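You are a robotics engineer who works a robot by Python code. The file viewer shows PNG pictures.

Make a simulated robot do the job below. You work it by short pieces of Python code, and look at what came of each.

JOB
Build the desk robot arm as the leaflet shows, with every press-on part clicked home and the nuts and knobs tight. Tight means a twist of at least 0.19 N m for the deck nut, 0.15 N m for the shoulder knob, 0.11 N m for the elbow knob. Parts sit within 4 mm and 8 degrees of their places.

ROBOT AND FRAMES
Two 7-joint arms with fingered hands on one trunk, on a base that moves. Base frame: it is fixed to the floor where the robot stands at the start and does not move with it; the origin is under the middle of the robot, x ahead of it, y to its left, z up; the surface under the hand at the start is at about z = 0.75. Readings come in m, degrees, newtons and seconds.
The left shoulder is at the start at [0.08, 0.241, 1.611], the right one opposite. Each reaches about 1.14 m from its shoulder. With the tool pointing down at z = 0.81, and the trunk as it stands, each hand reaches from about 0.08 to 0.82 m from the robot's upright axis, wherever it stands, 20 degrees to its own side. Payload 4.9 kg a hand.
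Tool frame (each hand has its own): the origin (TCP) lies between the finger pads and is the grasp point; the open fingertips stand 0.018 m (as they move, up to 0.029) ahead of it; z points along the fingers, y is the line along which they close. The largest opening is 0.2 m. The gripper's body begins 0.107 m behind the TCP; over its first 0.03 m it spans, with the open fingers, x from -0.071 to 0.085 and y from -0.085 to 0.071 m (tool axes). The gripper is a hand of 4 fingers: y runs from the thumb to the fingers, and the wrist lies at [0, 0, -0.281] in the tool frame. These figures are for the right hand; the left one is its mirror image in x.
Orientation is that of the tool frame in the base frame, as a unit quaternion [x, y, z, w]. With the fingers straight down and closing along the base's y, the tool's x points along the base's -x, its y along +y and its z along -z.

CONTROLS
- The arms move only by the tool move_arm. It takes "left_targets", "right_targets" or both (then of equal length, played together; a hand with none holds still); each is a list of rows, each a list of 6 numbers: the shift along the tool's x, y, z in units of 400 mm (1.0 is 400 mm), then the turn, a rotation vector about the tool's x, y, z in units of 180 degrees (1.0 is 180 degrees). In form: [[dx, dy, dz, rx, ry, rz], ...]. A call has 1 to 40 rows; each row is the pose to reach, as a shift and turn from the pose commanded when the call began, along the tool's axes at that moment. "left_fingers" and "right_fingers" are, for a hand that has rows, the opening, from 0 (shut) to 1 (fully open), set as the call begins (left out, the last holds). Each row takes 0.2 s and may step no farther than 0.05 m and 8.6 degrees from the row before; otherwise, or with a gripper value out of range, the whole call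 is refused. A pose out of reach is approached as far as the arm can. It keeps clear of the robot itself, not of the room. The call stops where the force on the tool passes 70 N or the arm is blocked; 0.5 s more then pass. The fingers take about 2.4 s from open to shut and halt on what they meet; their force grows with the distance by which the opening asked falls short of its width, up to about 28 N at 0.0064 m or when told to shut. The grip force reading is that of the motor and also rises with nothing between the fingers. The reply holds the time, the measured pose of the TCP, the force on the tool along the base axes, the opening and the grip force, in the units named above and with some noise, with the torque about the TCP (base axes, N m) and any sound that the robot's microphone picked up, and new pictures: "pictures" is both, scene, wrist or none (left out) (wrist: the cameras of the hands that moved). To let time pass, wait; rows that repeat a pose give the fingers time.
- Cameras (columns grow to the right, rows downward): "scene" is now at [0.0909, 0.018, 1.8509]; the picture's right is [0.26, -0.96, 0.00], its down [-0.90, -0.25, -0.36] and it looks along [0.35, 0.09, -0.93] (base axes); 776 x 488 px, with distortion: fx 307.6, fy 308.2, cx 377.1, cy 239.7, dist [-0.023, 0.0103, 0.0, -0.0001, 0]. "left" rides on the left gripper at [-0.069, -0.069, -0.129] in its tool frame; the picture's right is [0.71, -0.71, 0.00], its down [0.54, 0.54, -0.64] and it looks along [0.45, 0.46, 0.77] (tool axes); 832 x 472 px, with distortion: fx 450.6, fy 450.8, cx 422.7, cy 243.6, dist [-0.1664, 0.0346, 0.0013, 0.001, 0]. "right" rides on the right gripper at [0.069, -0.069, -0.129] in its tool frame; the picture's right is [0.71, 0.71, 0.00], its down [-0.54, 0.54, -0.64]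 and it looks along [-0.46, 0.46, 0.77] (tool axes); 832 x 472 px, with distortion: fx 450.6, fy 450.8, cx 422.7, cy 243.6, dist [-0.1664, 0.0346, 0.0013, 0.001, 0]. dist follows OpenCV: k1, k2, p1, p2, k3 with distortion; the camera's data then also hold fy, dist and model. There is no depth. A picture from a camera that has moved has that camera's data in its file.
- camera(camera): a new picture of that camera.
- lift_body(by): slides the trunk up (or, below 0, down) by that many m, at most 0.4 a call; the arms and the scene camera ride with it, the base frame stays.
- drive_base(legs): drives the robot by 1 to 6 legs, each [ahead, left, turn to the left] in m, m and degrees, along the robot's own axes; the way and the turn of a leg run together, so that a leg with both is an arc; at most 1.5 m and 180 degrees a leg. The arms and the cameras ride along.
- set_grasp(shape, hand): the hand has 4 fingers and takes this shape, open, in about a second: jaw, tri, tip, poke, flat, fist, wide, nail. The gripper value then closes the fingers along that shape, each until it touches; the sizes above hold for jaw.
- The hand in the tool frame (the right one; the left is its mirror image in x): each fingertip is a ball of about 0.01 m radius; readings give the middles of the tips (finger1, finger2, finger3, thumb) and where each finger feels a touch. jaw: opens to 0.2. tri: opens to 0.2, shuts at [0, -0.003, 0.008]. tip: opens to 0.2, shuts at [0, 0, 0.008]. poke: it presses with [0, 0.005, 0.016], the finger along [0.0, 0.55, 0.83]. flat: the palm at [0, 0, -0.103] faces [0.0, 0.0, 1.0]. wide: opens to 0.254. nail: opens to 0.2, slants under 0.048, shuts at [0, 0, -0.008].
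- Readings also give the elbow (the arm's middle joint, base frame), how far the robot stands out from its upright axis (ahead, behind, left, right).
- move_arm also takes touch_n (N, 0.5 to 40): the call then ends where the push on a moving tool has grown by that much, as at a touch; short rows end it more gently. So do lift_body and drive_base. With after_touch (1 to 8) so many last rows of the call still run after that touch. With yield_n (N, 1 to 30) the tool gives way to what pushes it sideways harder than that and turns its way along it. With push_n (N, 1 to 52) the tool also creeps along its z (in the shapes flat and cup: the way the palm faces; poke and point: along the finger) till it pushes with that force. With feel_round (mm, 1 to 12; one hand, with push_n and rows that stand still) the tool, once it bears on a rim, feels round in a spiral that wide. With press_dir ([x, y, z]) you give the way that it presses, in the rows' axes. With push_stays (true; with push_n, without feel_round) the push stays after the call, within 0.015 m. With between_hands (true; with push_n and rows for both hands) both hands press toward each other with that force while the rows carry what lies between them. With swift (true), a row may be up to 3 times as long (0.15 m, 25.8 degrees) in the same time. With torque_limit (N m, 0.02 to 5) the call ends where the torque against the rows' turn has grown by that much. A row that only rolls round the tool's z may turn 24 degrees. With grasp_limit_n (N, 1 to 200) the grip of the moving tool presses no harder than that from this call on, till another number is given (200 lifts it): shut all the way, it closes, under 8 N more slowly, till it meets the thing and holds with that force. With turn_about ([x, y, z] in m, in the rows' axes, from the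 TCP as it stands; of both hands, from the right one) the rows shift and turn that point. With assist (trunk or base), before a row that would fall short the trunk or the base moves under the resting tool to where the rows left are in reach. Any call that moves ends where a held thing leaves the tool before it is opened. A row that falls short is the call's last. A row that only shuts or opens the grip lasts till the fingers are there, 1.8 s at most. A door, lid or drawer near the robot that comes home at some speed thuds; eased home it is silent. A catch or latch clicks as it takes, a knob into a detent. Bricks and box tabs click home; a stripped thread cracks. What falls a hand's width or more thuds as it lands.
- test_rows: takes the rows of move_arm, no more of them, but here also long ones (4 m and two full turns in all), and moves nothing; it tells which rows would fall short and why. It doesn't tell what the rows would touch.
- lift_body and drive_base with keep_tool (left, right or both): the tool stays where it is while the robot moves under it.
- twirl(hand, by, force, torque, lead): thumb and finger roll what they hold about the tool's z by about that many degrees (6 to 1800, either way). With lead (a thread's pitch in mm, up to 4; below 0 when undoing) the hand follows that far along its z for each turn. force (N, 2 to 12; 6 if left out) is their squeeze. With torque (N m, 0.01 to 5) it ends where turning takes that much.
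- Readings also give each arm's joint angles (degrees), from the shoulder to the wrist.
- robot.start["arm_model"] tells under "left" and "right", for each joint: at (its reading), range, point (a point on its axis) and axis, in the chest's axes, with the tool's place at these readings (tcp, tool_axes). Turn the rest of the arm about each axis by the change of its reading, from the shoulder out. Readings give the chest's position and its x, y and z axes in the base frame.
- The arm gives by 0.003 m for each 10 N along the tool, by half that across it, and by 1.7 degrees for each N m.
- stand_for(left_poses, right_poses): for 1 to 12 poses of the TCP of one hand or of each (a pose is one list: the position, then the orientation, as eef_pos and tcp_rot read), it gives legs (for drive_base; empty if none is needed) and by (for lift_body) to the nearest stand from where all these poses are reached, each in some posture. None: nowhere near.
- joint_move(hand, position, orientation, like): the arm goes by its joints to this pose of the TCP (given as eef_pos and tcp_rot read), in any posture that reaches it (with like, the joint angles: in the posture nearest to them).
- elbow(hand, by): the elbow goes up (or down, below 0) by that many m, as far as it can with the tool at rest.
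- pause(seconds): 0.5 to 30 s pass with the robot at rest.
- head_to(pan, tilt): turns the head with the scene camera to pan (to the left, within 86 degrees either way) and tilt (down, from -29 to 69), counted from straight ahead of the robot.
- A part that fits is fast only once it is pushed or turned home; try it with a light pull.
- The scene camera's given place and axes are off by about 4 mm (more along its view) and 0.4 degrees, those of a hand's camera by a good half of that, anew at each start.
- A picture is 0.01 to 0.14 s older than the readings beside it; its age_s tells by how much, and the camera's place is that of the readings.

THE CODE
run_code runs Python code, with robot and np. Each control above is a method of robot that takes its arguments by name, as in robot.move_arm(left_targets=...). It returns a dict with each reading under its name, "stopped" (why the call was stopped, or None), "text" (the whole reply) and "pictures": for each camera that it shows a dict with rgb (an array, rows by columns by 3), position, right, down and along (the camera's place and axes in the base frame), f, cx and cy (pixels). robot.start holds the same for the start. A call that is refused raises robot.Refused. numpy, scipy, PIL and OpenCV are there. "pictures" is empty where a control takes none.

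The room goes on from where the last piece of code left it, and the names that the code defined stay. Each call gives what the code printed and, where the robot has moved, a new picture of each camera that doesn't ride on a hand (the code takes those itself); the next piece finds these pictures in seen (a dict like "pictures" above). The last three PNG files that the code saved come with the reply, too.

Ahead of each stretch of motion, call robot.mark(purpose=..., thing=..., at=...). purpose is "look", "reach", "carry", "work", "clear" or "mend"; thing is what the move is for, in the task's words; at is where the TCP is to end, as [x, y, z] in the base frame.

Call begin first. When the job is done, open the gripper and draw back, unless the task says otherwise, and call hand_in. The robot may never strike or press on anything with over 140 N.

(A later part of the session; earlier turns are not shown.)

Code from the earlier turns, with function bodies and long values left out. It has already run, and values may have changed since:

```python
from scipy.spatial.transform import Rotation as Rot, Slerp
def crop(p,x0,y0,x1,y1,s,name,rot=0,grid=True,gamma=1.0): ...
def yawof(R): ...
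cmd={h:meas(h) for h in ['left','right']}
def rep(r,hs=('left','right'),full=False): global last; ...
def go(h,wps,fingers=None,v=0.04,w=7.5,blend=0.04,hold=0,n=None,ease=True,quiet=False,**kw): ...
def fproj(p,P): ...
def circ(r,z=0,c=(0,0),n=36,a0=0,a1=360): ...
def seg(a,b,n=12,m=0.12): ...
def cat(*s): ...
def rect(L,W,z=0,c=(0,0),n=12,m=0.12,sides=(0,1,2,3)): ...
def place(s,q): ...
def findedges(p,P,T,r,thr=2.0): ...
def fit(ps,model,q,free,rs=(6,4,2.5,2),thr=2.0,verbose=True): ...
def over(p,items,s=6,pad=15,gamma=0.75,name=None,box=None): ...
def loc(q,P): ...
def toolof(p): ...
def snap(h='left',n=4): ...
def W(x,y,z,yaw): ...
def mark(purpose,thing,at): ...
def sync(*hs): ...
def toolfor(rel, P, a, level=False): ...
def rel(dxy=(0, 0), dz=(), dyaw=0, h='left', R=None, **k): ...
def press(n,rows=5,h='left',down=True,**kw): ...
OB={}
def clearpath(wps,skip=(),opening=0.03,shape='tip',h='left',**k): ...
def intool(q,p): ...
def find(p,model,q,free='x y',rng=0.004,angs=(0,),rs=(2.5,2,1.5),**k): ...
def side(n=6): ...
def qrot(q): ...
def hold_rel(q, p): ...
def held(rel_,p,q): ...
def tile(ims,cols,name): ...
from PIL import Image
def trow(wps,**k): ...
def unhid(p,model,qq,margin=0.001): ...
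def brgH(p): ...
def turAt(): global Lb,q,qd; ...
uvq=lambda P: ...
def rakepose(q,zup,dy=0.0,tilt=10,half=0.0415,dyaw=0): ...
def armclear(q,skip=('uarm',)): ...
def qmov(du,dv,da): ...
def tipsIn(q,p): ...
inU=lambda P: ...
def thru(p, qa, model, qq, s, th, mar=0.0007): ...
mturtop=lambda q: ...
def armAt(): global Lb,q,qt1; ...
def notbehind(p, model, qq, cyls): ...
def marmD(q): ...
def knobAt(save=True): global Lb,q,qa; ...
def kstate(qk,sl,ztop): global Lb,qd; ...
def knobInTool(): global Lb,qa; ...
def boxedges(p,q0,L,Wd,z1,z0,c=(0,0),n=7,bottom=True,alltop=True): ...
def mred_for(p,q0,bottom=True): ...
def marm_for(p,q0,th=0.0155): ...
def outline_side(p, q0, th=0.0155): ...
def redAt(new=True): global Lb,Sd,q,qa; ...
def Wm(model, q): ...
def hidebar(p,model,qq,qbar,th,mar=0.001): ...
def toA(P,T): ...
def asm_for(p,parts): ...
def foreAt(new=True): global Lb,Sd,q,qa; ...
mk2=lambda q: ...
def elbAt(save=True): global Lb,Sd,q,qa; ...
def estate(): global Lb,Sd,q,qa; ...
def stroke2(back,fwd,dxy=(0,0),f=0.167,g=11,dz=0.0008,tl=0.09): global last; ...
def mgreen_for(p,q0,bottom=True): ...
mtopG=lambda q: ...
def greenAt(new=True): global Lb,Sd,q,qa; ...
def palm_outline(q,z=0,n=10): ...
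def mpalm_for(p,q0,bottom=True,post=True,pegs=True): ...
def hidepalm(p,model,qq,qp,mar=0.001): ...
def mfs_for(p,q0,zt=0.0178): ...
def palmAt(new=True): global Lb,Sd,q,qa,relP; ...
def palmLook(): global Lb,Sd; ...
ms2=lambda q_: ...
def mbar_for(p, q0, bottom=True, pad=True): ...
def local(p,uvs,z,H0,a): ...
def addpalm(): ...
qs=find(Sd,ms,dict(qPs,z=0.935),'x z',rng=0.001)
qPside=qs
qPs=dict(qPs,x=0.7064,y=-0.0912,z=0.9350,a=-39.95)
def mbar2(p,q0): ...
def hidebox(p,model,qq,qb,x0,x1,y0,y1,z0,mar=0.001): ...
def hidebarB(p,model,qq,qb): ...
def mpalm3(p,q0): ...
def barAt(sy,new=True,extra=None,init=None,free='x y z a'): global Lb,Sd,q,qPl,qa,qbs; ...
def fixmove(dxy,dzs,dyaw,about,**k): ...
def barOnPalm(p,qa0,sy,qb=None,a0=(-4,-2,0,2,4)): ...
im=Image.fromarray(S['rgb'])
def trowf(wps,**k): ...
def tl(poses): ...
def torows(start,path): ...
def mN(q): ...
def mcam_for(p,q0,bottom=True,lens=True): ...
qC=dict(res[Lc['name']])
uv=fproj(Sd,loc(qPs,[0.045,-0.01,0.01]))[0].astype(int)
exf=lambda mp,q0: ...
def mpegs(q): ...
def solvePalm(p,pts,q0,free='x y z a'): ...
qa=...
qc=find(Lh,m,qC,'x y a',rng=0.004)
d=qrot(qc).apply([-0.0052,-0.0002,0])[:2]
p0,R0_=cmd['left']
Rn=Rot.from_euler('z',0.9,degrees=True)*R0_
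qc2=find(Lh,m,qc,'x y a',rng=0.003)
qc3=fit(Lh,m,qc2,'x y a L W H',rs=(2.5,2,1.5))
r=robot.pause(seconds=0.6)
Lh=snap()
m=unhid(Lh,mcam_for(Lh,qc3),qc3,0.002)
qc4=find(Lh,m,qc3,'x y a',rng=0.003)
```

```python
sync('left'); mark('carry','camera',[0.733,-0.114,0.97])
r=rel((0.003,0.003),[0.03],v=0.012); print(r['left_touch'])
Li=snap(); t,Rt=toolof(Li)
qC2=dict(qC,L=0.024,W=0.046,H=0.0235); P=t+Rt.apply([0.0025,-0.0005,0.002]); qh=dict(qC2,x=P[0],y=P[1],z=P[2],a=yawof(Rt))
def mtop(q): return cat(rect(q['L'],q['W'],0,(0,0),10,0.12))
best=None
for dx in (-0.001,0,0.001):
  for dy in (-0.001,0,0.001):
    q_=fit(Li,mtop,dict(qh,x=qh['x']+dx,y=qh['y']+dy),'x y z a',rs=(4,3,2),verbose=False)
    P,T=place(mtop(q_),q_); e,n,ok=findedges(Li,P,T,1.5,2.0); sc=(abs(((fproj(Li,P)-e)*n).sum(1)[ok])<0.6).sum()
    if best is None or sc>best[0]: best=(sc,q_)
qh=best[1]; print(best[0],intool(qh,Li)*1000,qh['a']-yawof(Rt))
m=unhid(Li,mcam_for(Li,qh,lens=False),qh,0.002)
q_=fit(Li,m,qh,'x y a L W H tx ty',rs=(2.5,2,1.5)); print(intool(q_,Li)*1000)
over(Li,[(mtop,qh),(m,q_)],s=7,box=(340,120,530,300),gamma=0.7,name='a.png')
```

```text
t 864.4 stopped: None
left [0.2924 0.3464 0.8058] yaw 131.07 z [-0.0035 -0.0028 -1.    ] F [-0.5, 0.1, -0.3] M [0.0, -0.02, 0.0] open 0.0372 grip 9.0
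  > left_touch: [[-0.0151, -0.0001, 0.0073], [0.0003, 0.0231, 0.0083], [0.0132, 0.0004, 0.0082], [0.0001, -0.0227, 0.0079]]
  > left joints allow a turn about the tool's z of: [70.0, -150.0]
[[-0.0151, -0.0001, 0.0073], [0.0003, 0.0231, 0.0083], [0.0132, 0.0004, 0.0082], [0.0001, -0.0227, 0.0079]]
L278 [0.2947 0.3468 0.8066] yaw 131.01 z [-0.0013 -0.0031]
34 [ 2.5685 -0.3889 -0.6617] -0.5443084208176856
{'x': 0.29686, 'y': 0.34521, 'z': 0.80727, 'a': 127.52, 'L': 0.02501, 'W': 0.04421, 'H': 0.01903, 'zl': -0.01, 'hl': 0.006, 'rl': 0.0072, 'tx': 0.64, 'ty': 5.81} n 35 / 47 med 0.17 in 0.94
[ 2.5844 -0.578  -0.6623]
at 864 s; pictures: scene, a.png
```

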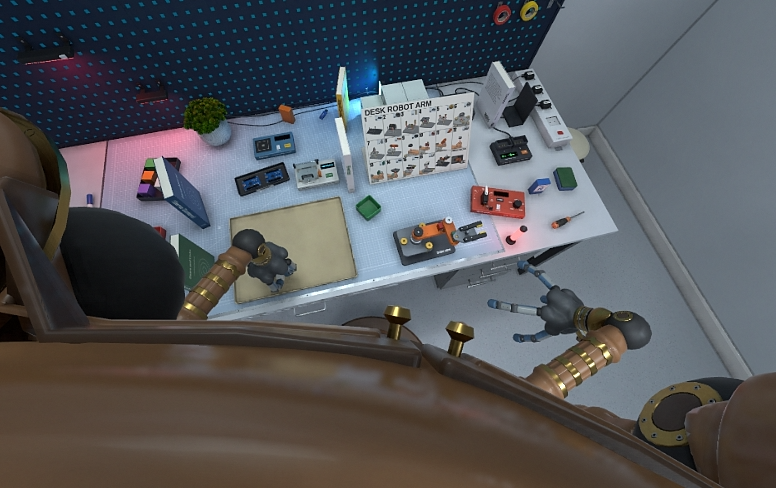

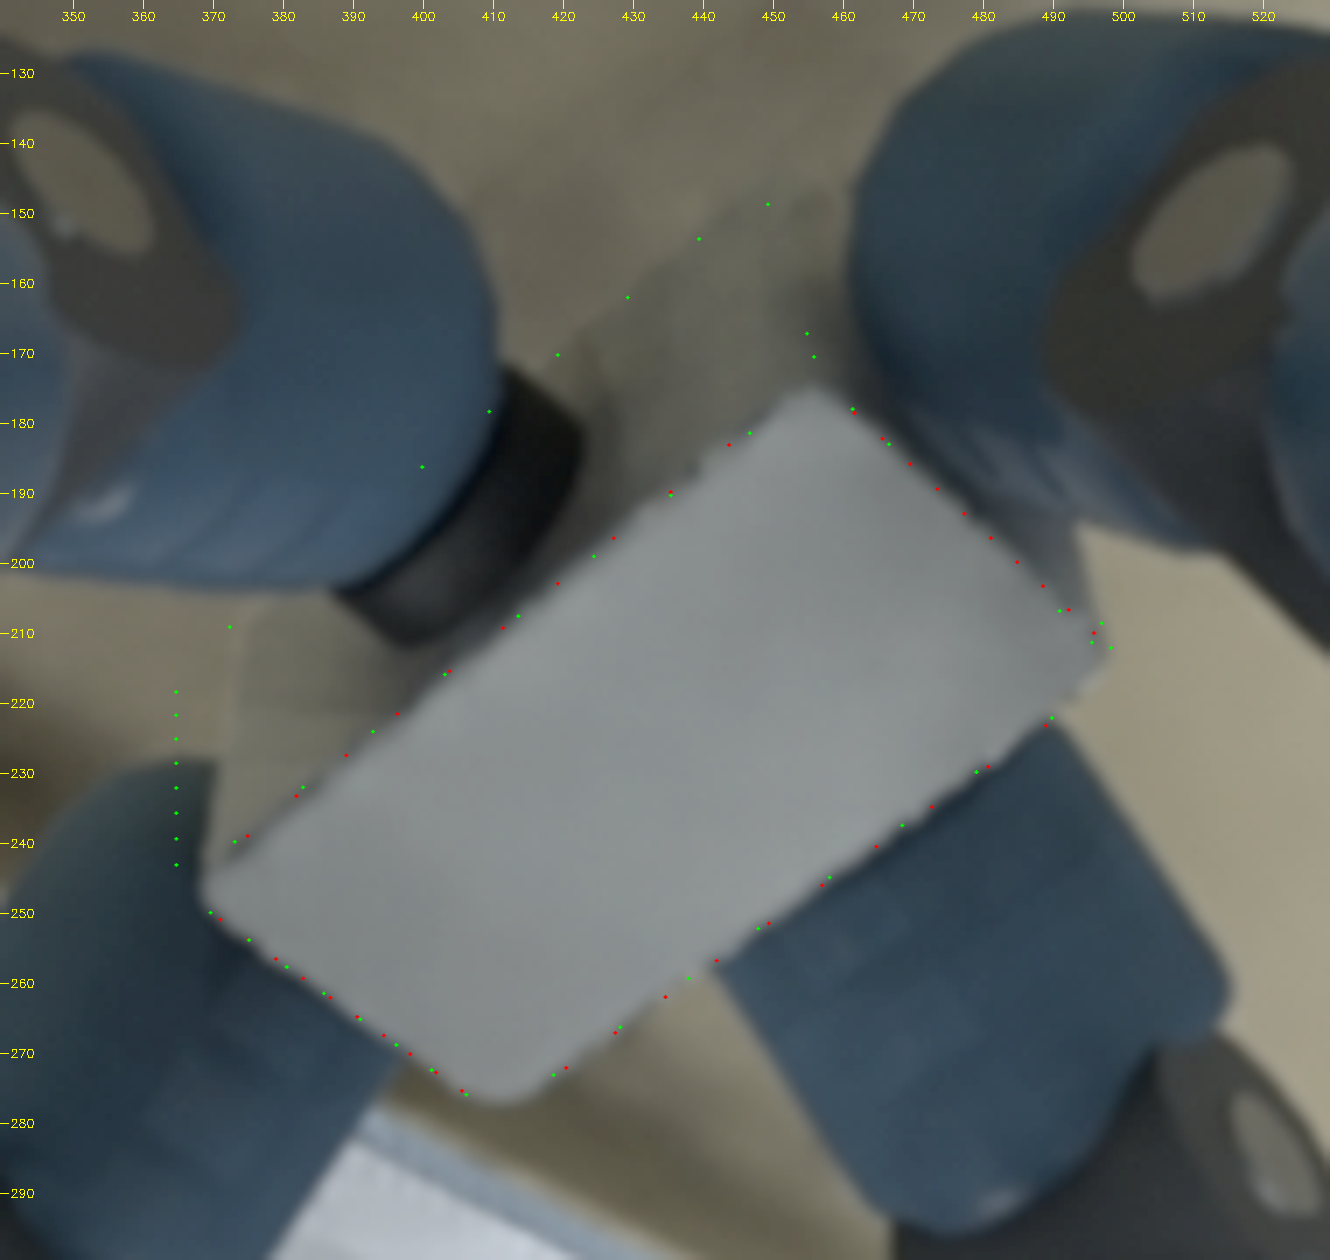

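```python
qCam=dict(qh,H=0.0233); relC=hold_rel(qCam,Li); OB.pop('cam',None)
Pt=loc(qPs,[0.0324,0,0.0203+0.007+0.0233])[0]; Th=toolfor(relC,Pt,qPs['a']); yw=yawof(Th[1]); print(Th[0],yw)
wp=[W(0.34,0.30,0.90,-205),W(0.55,0.08,1.01,-100),W(Th[0][0]-0.02,Th[0][1]+0.02,1.02,yw-4),W(Th[0][0],Th[0][1],1.005,yw),W(*Th[0],yw)]
c=clearpath(wp,opening=0.04,shape='jaw',blend=0.03); print(c); t_=trow(wp,blend=0.03); print(t_); assert 'every row' in t_[1] and c[0][0]>8
r=go('left',wp,blend=0.03)
Lb=snap(); Sd=side()
q=held(relC,Lb,qCam); q=fit(Lb,mtop,q,'x y a',rs=(2.5,2,1.5),verbose=False); print('in tool',intool(q,Lb)*1000,q['a'])
over(Lb,[(mtop,q),(mpalm3(Lb,qPs),qPs),(mpegs,qPs)],s=4,box=(260,40,600,330),gamma=0.6,name='a.png')
crop(Sd,uv[0]-70,uv[1]-35,uv[0]+70,uv[1]+65,10,'b.png',rot=180,gamma=0.7)
```

```text
[ 0.7335 -0.1133  0.9849] -39.40569157918234
[(20, 'post'), (21, 'barF'), (22, 'barN'), (23, 'pegs')]
(29, 'every row is in reach')
t 871.2 stopped: None
left [ 0.732  -0.1146  0.9803] yaw -39.26 z [-0.0031  0.0032 -1.    ] F [0.0, -0.4, 0.9] M [-0.01, -0.01, 0.03] open 0.038 grip 9.1
  > left_touch: [[-0.0157, 0.0003, 0.0082], [0.0006, 0.0227, 0.0066], [0.0137, 0.0001, 0.0083], [0.0002, -0.0232, 0.0072]]
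  > left joints allow a turn about the tool's z of: [290.0, -100.0]
L279 [ 0.7332 -0.1133  0.9811] yaw -39.10 z [-0.0031  0.0038]
in tool [ 2.6583 -0.0632 -0.661 ] -38.71190459687385
at 871 s; pictures: scene, a.png, b.png
```

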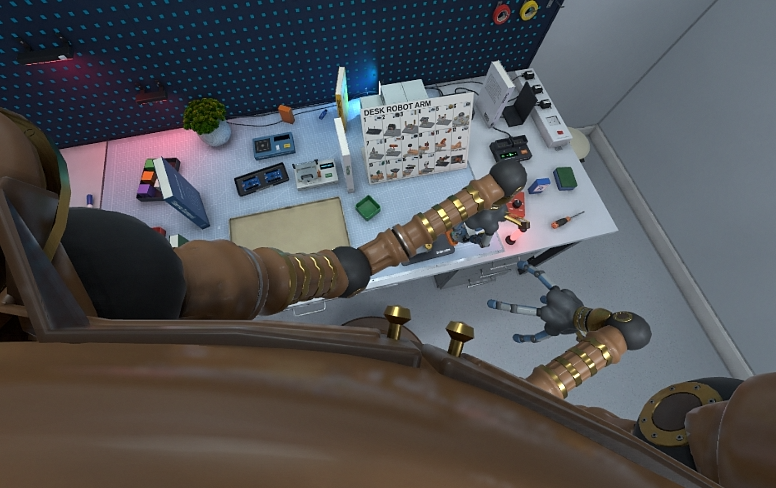

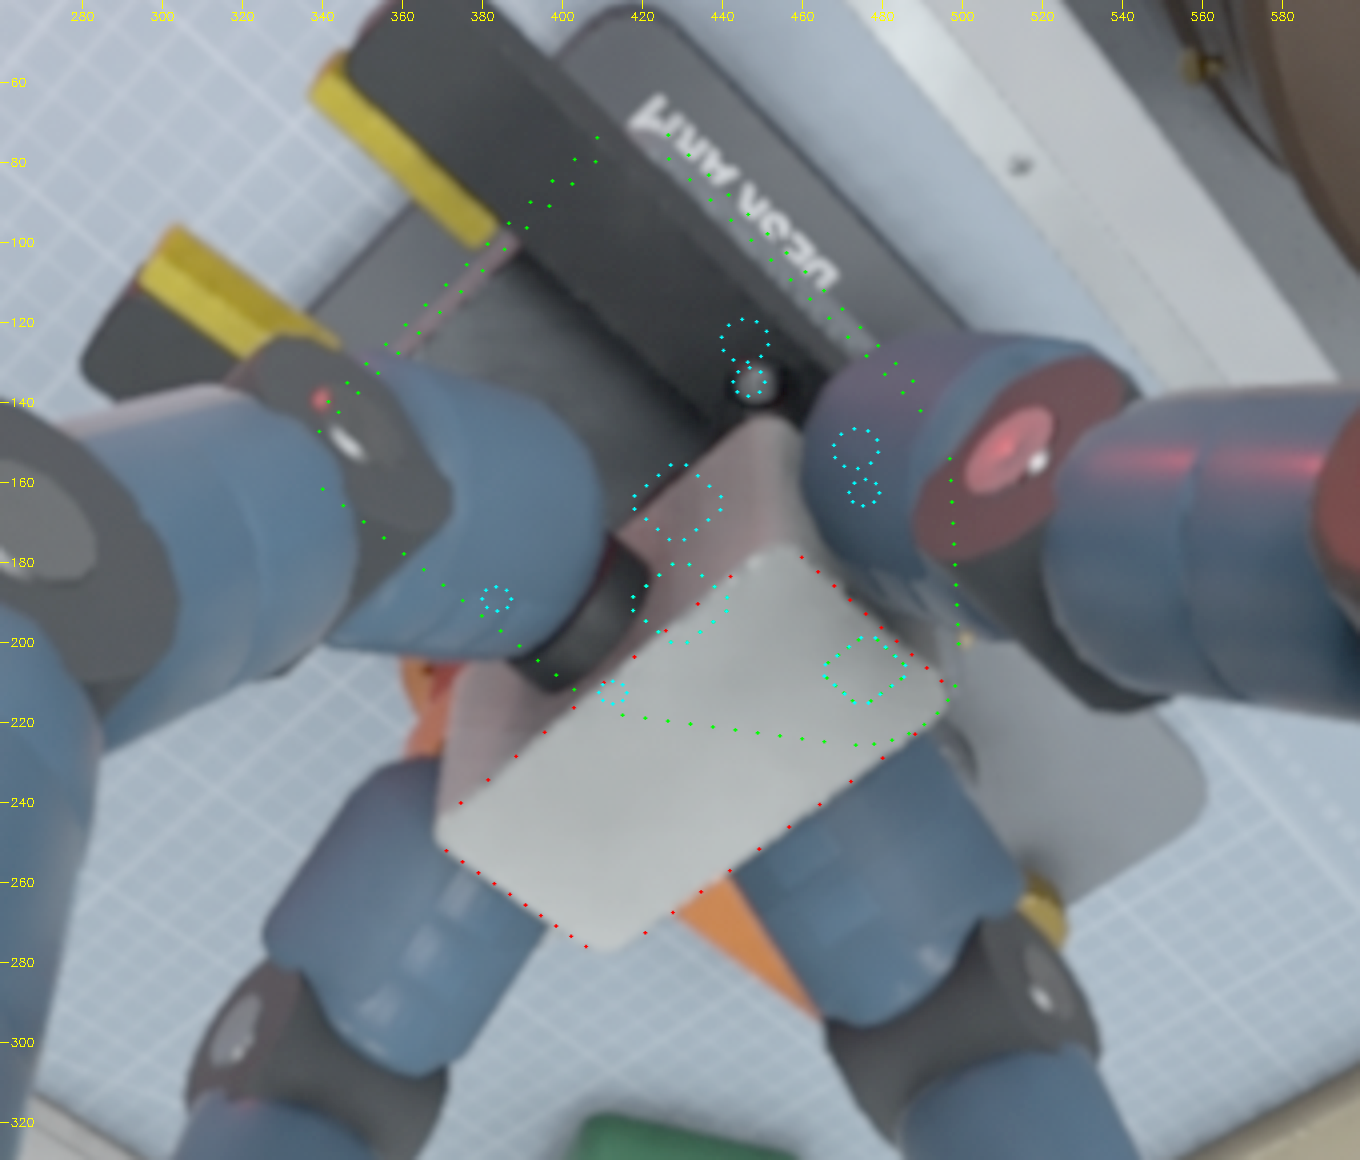

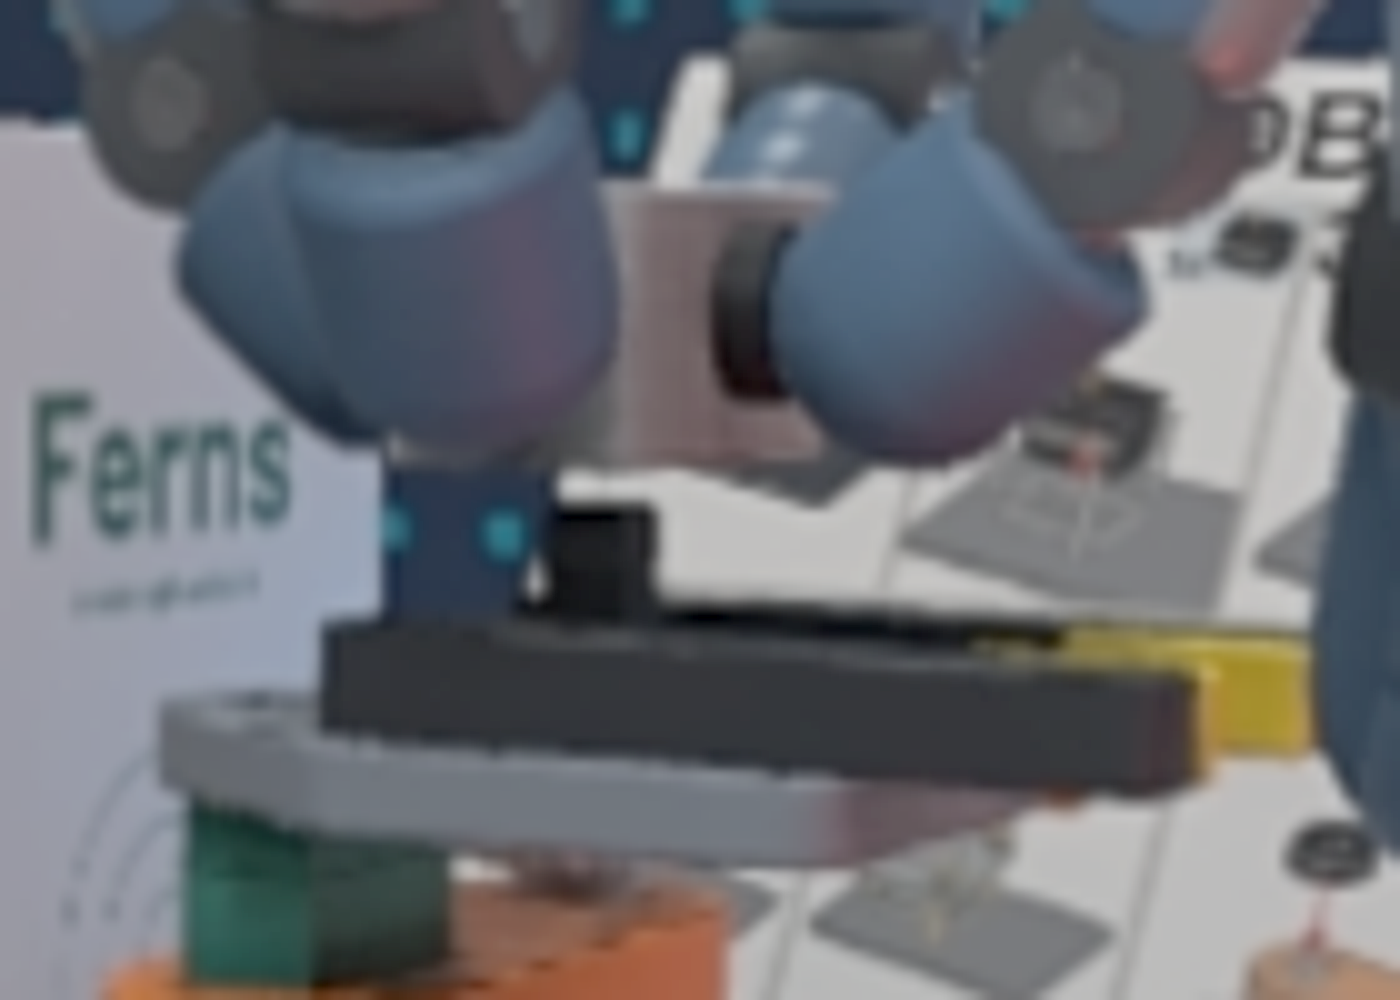

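```python
def mref(q):
    # palm edges and the one peg that stay visible from this side
    return cat(seg((q['xe'],-0.008,0),(q['xe'],0.008,0),8,0),seg((q['xe'],-0.008,-q['th']),(q['xe'],0.006,-q['th']),8,0),seg((0.030,-q['w'],-q['th']),(0.060,-q['w'],-q['th']),12,0),circ(0.0018,0.0095,(0.0417,-0.0188),10))
def camAt(new=True,q0=None):
    global Lb,Sd,q,qa,qs
    if new: Lb=snap(); Sd=side()
    q=held(relC,Lb,qCam); q=fit(Lb,mtop,q,'x y a',rs=(2.5,2,1.5),verbose=False); print('in tool',intool(q,Lb)*1000,round(q['a'],2))
    qa=find(Lb,mref,q0 or dict(qPs,x=0.7055,y=-0.0905,z=0.934),'x y',rng=0.002,verbose=False); qa=fit(Lb,mref,qa,'x y a',rs=(2,1.5),verbose=False); print('palm',np.round([qa[k] for k in 'xyza'],4))
    e=qrot(qa).inv().apply(loc(q,[0,0,-q['H']])[0]-loc(qa,[0.0324,0,0.0203])[0]); print('hand (palm axes)',e*1000,'angle',round(q['a']-qa['a'],2))
    return e
e=camAt(False)
qsd=dict(qPs,x=qPside['x'],y=qPside['y'],z=qPside['z'])
mpost=lambda q:cat(seg((0.0284,-0.004,0.011),(0.0284,-0.004,0.020),5,0),seg((0.0364,0.004,0.011),(0.0364,0.004,0.020),5,0),seg((0.029,-0.004,0.0203),(0.036,-0.004,0.0203),4,0))
def mbox(q):
    l,w,H=q['L']/2,q['W']/2,q['H']
    return cat(seg((-l+0.002,-w,-H),(l-0.002,-w,-H),8,0),seg((l,-w+0.002,-H),(l,w-0.004,-H),8,0),seg((l,-w+0.002,0),(l,w-0.004,0),8,0),seg((l,-w,-0.002),(l,-w,-H+0.002),8,0),seg((-l,-w,-H+0.0005),(-l,-w,-H+0.003),2,0))
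tile([over(Lb,[(mtop,q),(mref,qa)],s=6,box=(330,50,520,290),gamma=0.6)],1,'a.png')
over(Sd,[(mpost,qsd),(mbox,q),(mcam_for(Sd,q),q)],s=16,box=(uv[0]-25,uv[1]-5,uv[0]+45,uv[1]+55),gamma=0.7,name='b.png')
print(qPside)
```

```text
in tool [ 2.6583 -0.0632 -0.661 ] -38.71
palm [  0.7061  -0.0901   0.934  -40.658 ]
hand (palm axes) [ 0.5163 -0.0733  4.1747] angle 1.95
{'x': 0.7062215727295961, 'y': np.float64(-0.0904), 'z': 0.9360189588998912, 'a': -40.05, 'R': 0.011365143407948159, 'xs': 0.017508880327508917, 'w': 0.02690777043129039, 'xe': 0.06650092946628229, 'th': 0.007, 's': 0.007954117570840524, 'sp': 0.008012183998025052, 'hq': 0.0203, 'xp': 0.032050659334683096, 'p1': 0.02353500575248604, 'pd': 0.018, 'py': 0.018989272613880455, 'pr': 0.0025, 'tx': 0, 'ty': 0}
at 871 s; pictures: a.png, b.png
```

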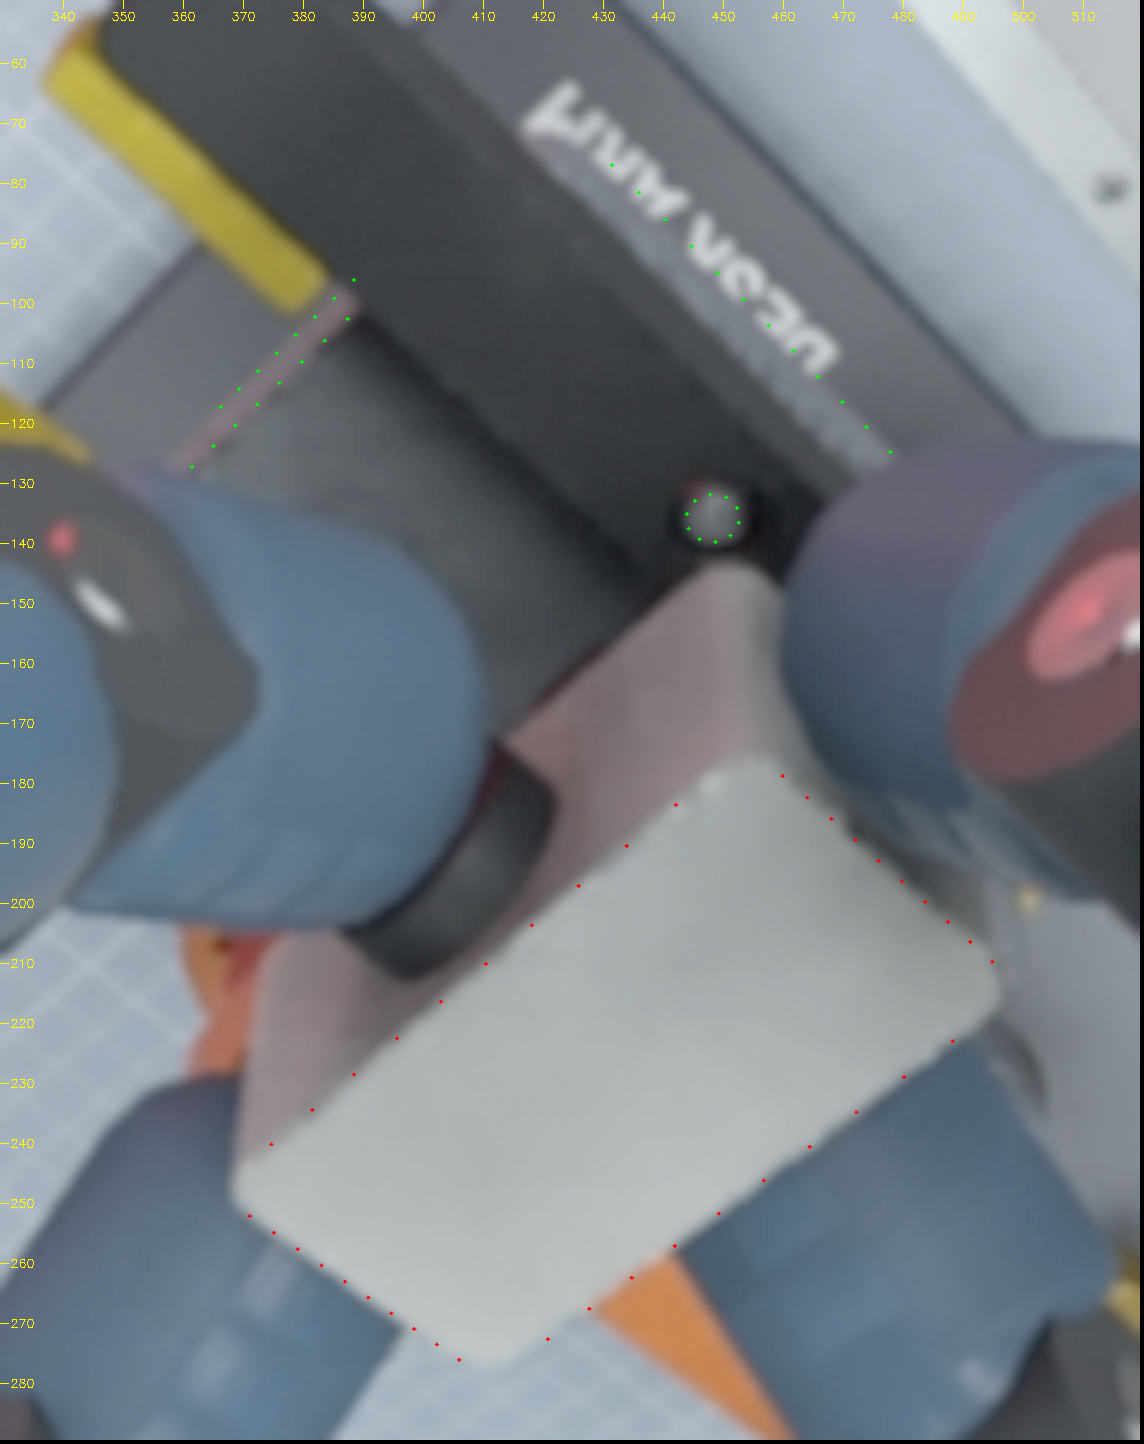

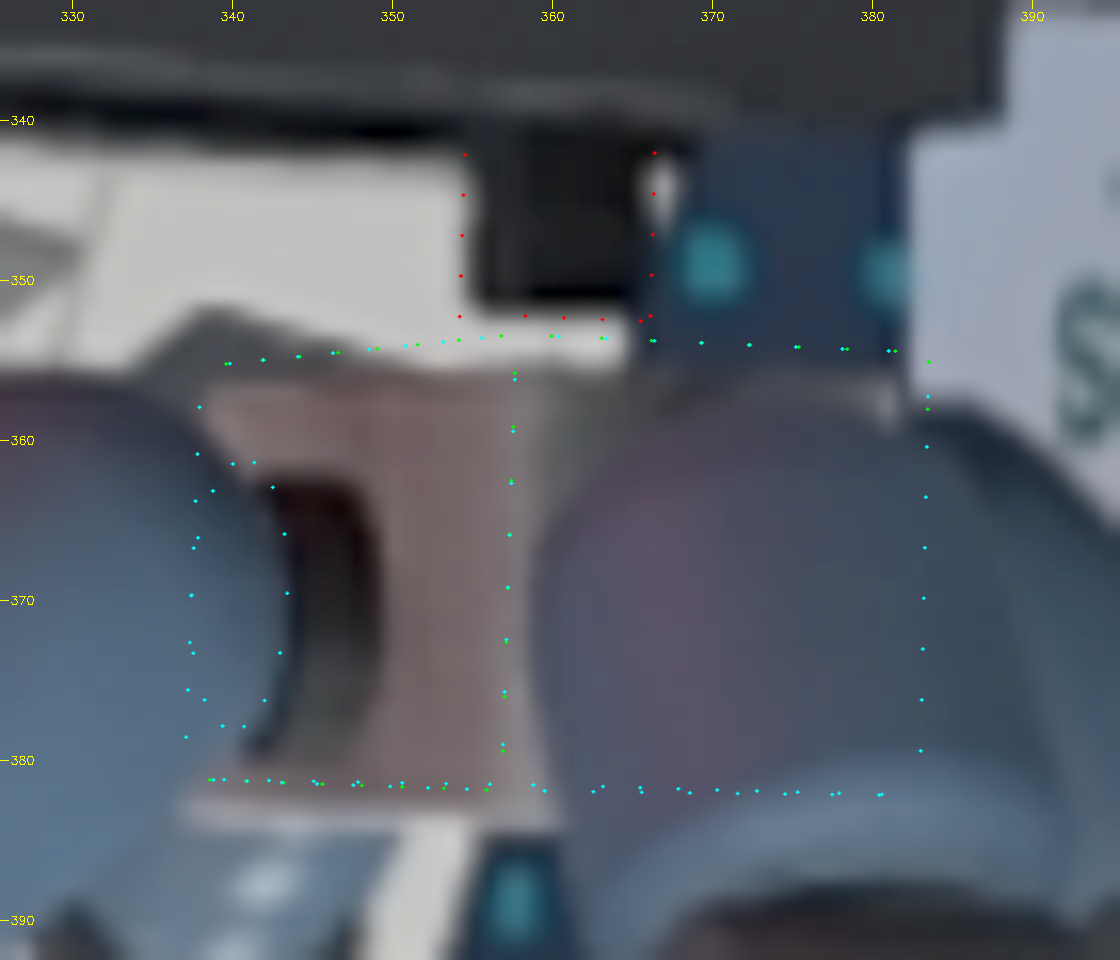

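```python
print(fproj(Sd,loc(q,[0,0,-q['H']])),fproj(Sd,loc(qsd,[0.0324,0,0.0203])))
d=qrot(qPs).apply([-0.0004,0.0,0])[:2]
r=fixmove(d,[-0.002,-0.0125],-1.4,np.array([0.0026,0,0]),v=0.002,blend=0.001,touch_n=2.0)
e=camAt()
over(Lb,[(mtop,q),(mref,qa)],s=5,box=(320,50,530,300),gamma=0.6,name='a.png')
crop(Sd,uv[0]-70,uv[1]-35,uv[0]+70,uv[1]+65,10,'b.png',rot=180,gamma=0.7)
```

```text
[[359.9887 355.0317]] [[360.1615 352.6144]]
t 873.3 stopped: None
left [ 0.7311 -0.1145  0.9686] yaw -40.60 z [-0.0049  0.004  -1.    ] F [0.2, 0.1, -0.3] M [0.0, -0.02, 0.02] open 0.038 grip 9.8
  > left_touch: [[-0.0151, 0.0, 0.0089], [0.0006, 0.0229, 0.0066], [0.0139, -0.0003, 0.0081], [0.0002, -0.0227, 0.0067]]
  > left joints allow a turn about the tool's z of: [290.0, -100.0]
L280 [ 0.733  -0.1134  0.9687] yaw -40.48 z [-0.0066  0.0024]
in tool [ 2.4873 -0.0775 -0.663 ] -40.11
palm [  0.7062  -0.0911   0.934  -40.2676]
hand (palm axes) [-0.1005  0.1534 -8.2338] angle 0.16
at 873 s; pictures: scene, a.png, b.png
```

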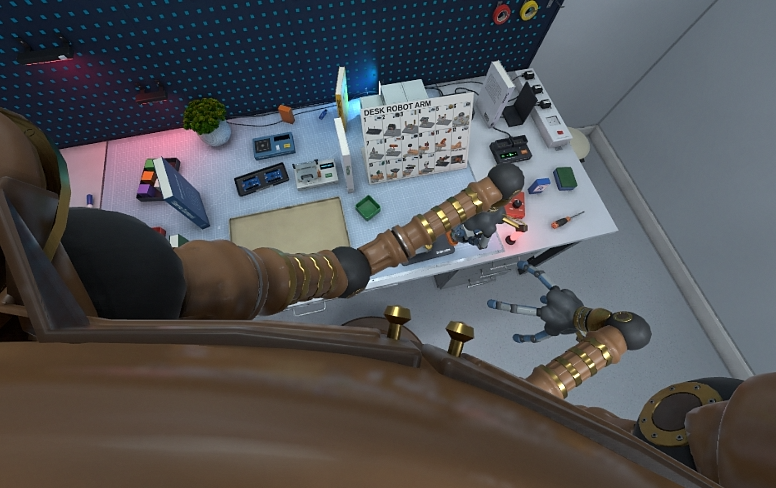

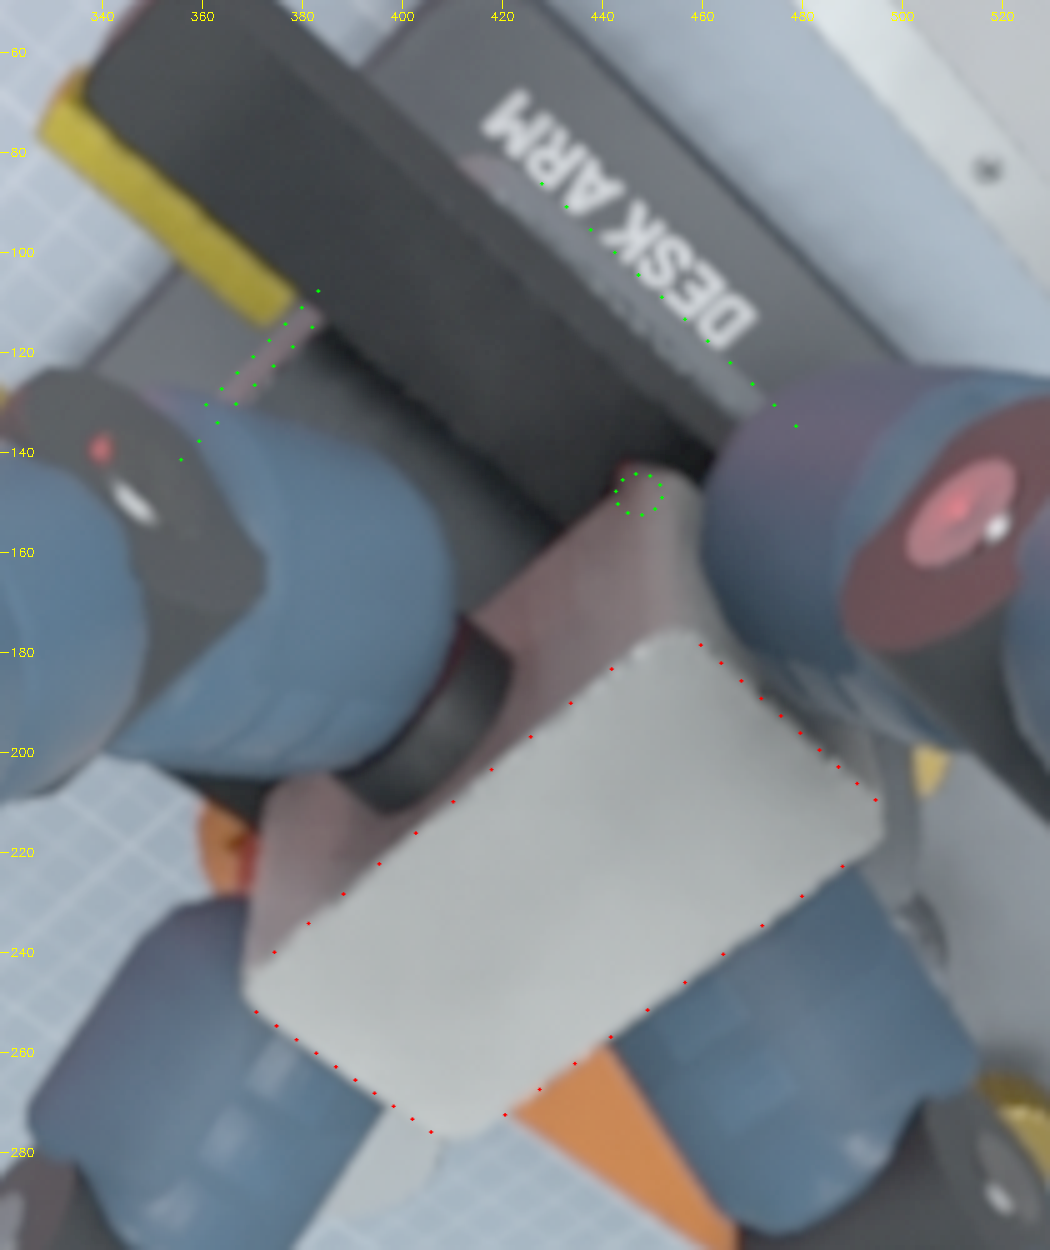

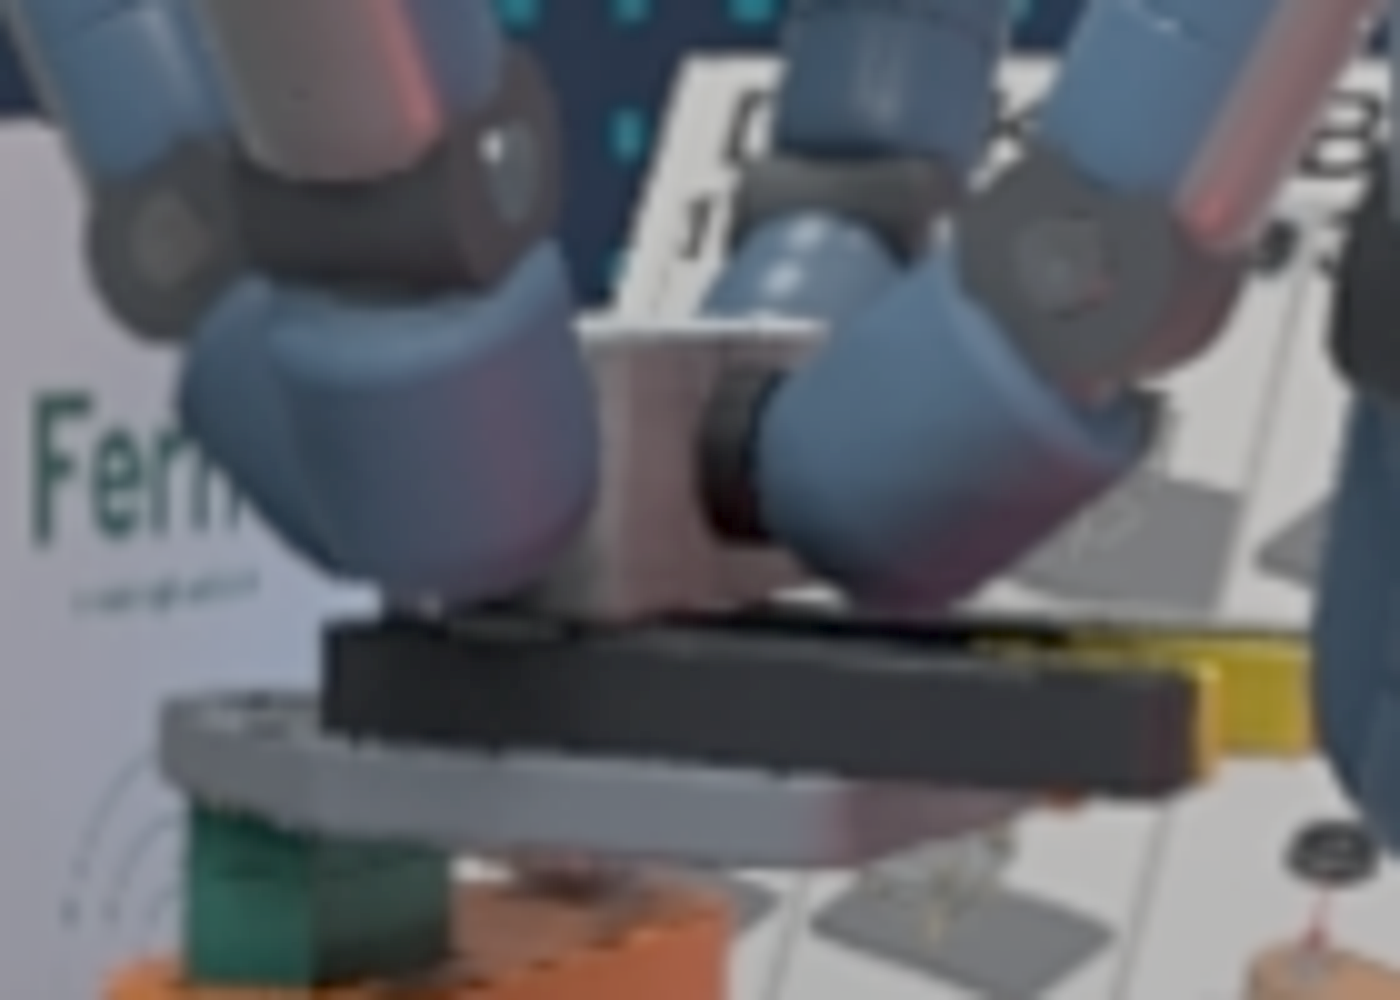

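```python
mark('work','camera',cmd['left'][0]+[0,0,-0.003])
r=press(9,rows=6)
e=camAt()
crop(Sd,uv[0]-70,uv[1]-35,uv[0]+70,uv[1]+65,10,'b.png',rot=180,gamma=0.7)
```

```text
t 874.7 stopped: None
left [ 0.7325 -0.1125  0.9659] yaw -40.49 z [-0.0056  0.0021 -1.    ] F [-1.2, 0.0, 9.3] M [-0.01, 0.0, 0.0] open 0.0382 grip 8.9
  > left_mean force: [-0.6, 0.35, 6.91]
  > left_touch: [[-0.0153, 0.0003, 0.009], [0.0004, 0.0223, 0.0072], [0.014, -0.0002, 0.0079], [-0.0004, -0.0232, 0.0075]]
  > right_mean force: [0.04, -0.05, -0.05]
  > left joints allow a turn about the tool's z of: [290.0, -100.0]
  > heard: snap
moved mm [-0.1675 -0.2952 -2.7726]
L281 [ 0.7329 -0.1137  0.9659] yaw -40.47 z [-0.0031  0.004 ]
in tool [ 2.925   0.3845 -0.6592] -39.89
palm [  0.7059  -0.0917   0.934  -40.2039]
hand (palm axes) [ -0.5764   0.901  -11.0123] angle 0.31
at 875 s; pictures: scene, b.png
```

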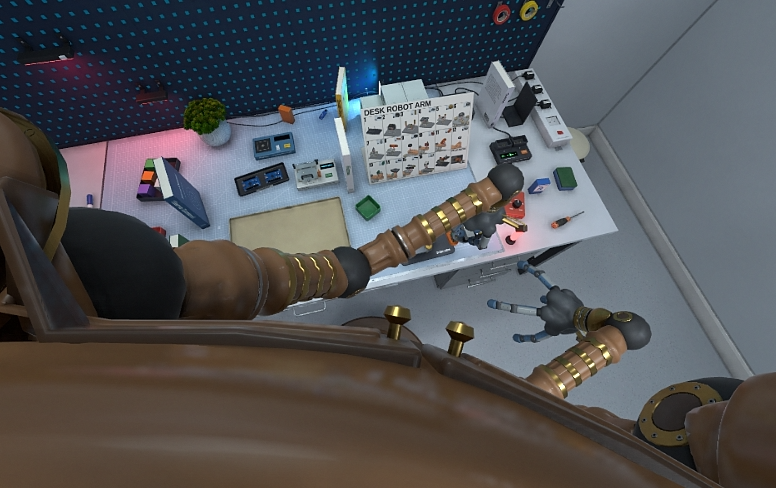

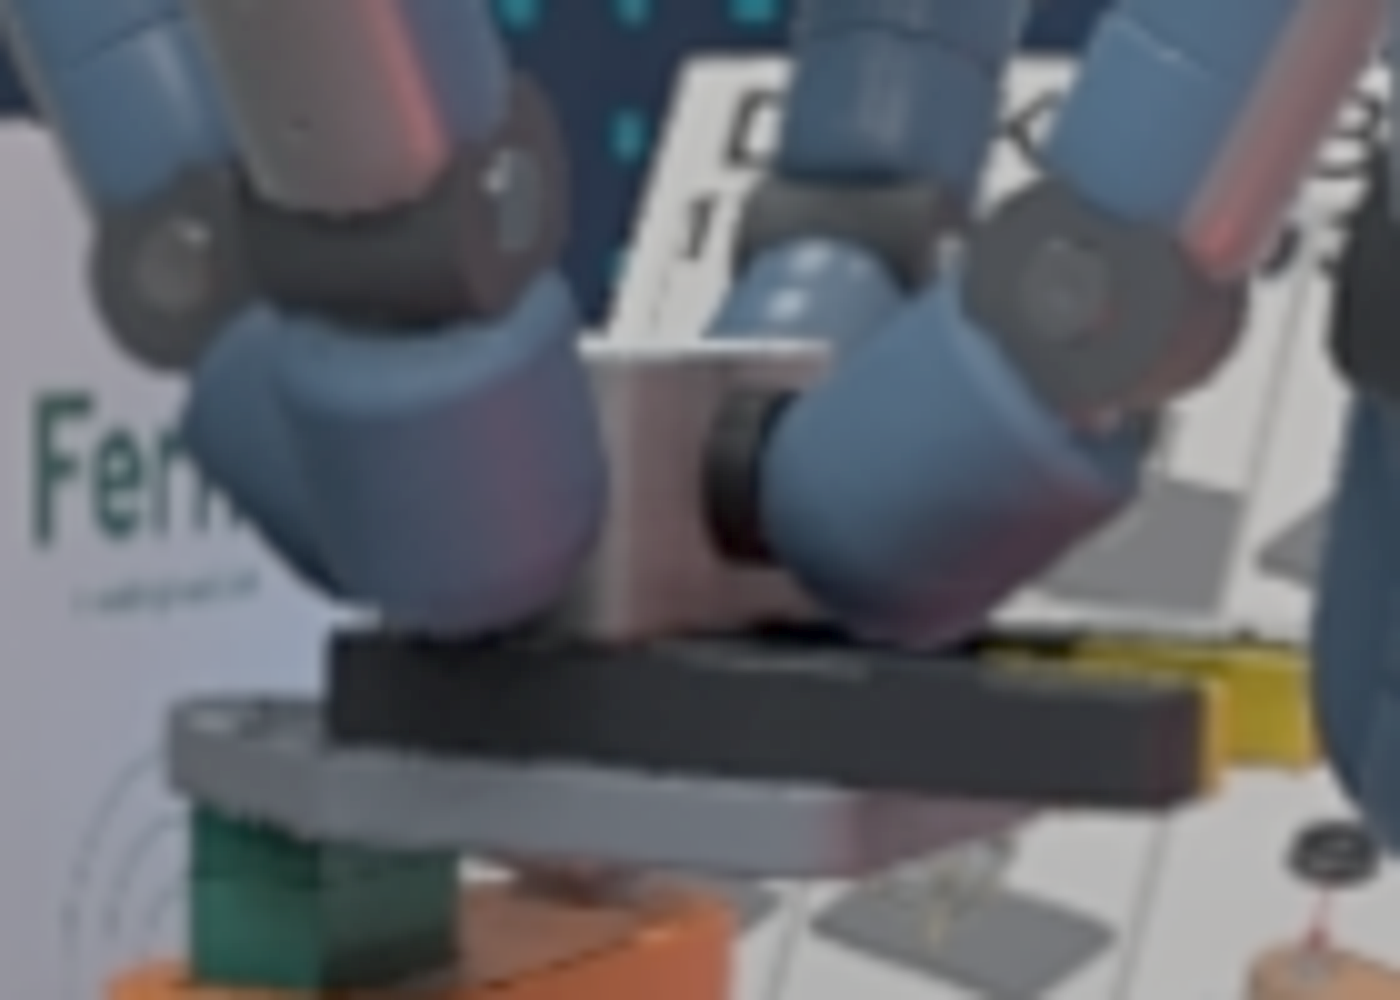

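```python
p0,R0_=cmd['left']; mark('clear','camera',p0+[-0.02,0.02,0.13])
r=robot.move_arm(left_targets=[[0,0,-0.0025/0.4,0,0,0]],left_fingers=0.33,grasp_limit_n=200); rep(r,['left']); print(r['left_fingertips']); sync('left')
assert r['left_opening']>0.052
p0,R0_=cmd['left']
r=go('left',[(p0+[0,0,0.04],R0_),(p0+[-0.02,0.02,0.13],R0_)],fingers=0.7,v=0.025,blend=0.02)
Lz=snap(); Sd=side()
crop(Lz,180,0,680,330,3,'a.png',gamma=0.7)
im=Image.fromarray(Sd['rgb']).rotate(180); im.resize((im.width*2,im.height*2),Image.BICUBIC).save('b.png')
```

```text
t 875.4 stopped: None
left [ 0.7315 -0.112   0.9658] yaw -40.49 z [-0.0075  0.0028 -1.    ] F [0.2, 0.8, 0.8] M [0.01, 0.0, -0.03] open 0.0412 grip 0.0
  > left_touch: [-, [-0.0004, 0.0237, 0.0075], -, -]
  > left joints allow a turn about the tool's z of: [290.0, -100.0]
[[-0.0244, -0.0004, 0.0078], [-0.0007, 0.0315, 0.0083], [0.0235, 0.0001, 0.0078], [-0.0002, -0.032, 0.0082]]
Traceback (most recent call last):
  File "code409", line 3, in <module>
    assert r['left_opening']>0.052
           ^^^^^^^^^^^^^^^^^^^^^^^
AssertionError
at 876 s; pictures: scene
```

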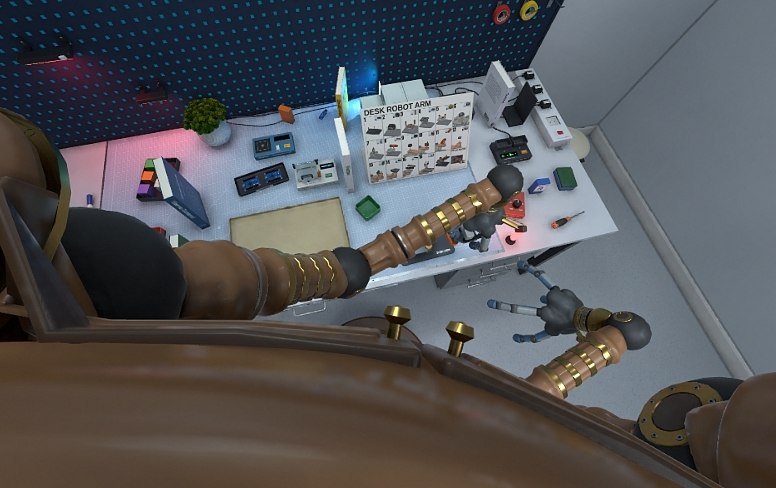

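```python
Lz=snap(); Sd=side()
tile([crop(Lz,280,60,600,330,3,None,gamma=0.7),crop(Sd,uv[0]-70,uv[1]-35,uv[0]+70,uv[1]+65,7,None,rot=180,gamma=0.7)],2,'a.png')
```

```text
L282 [ 0.7319 -0.113   0.9647] yaw -40.47 z [-0.0066  0.0037]
at 876 s; pictures: a.png
```

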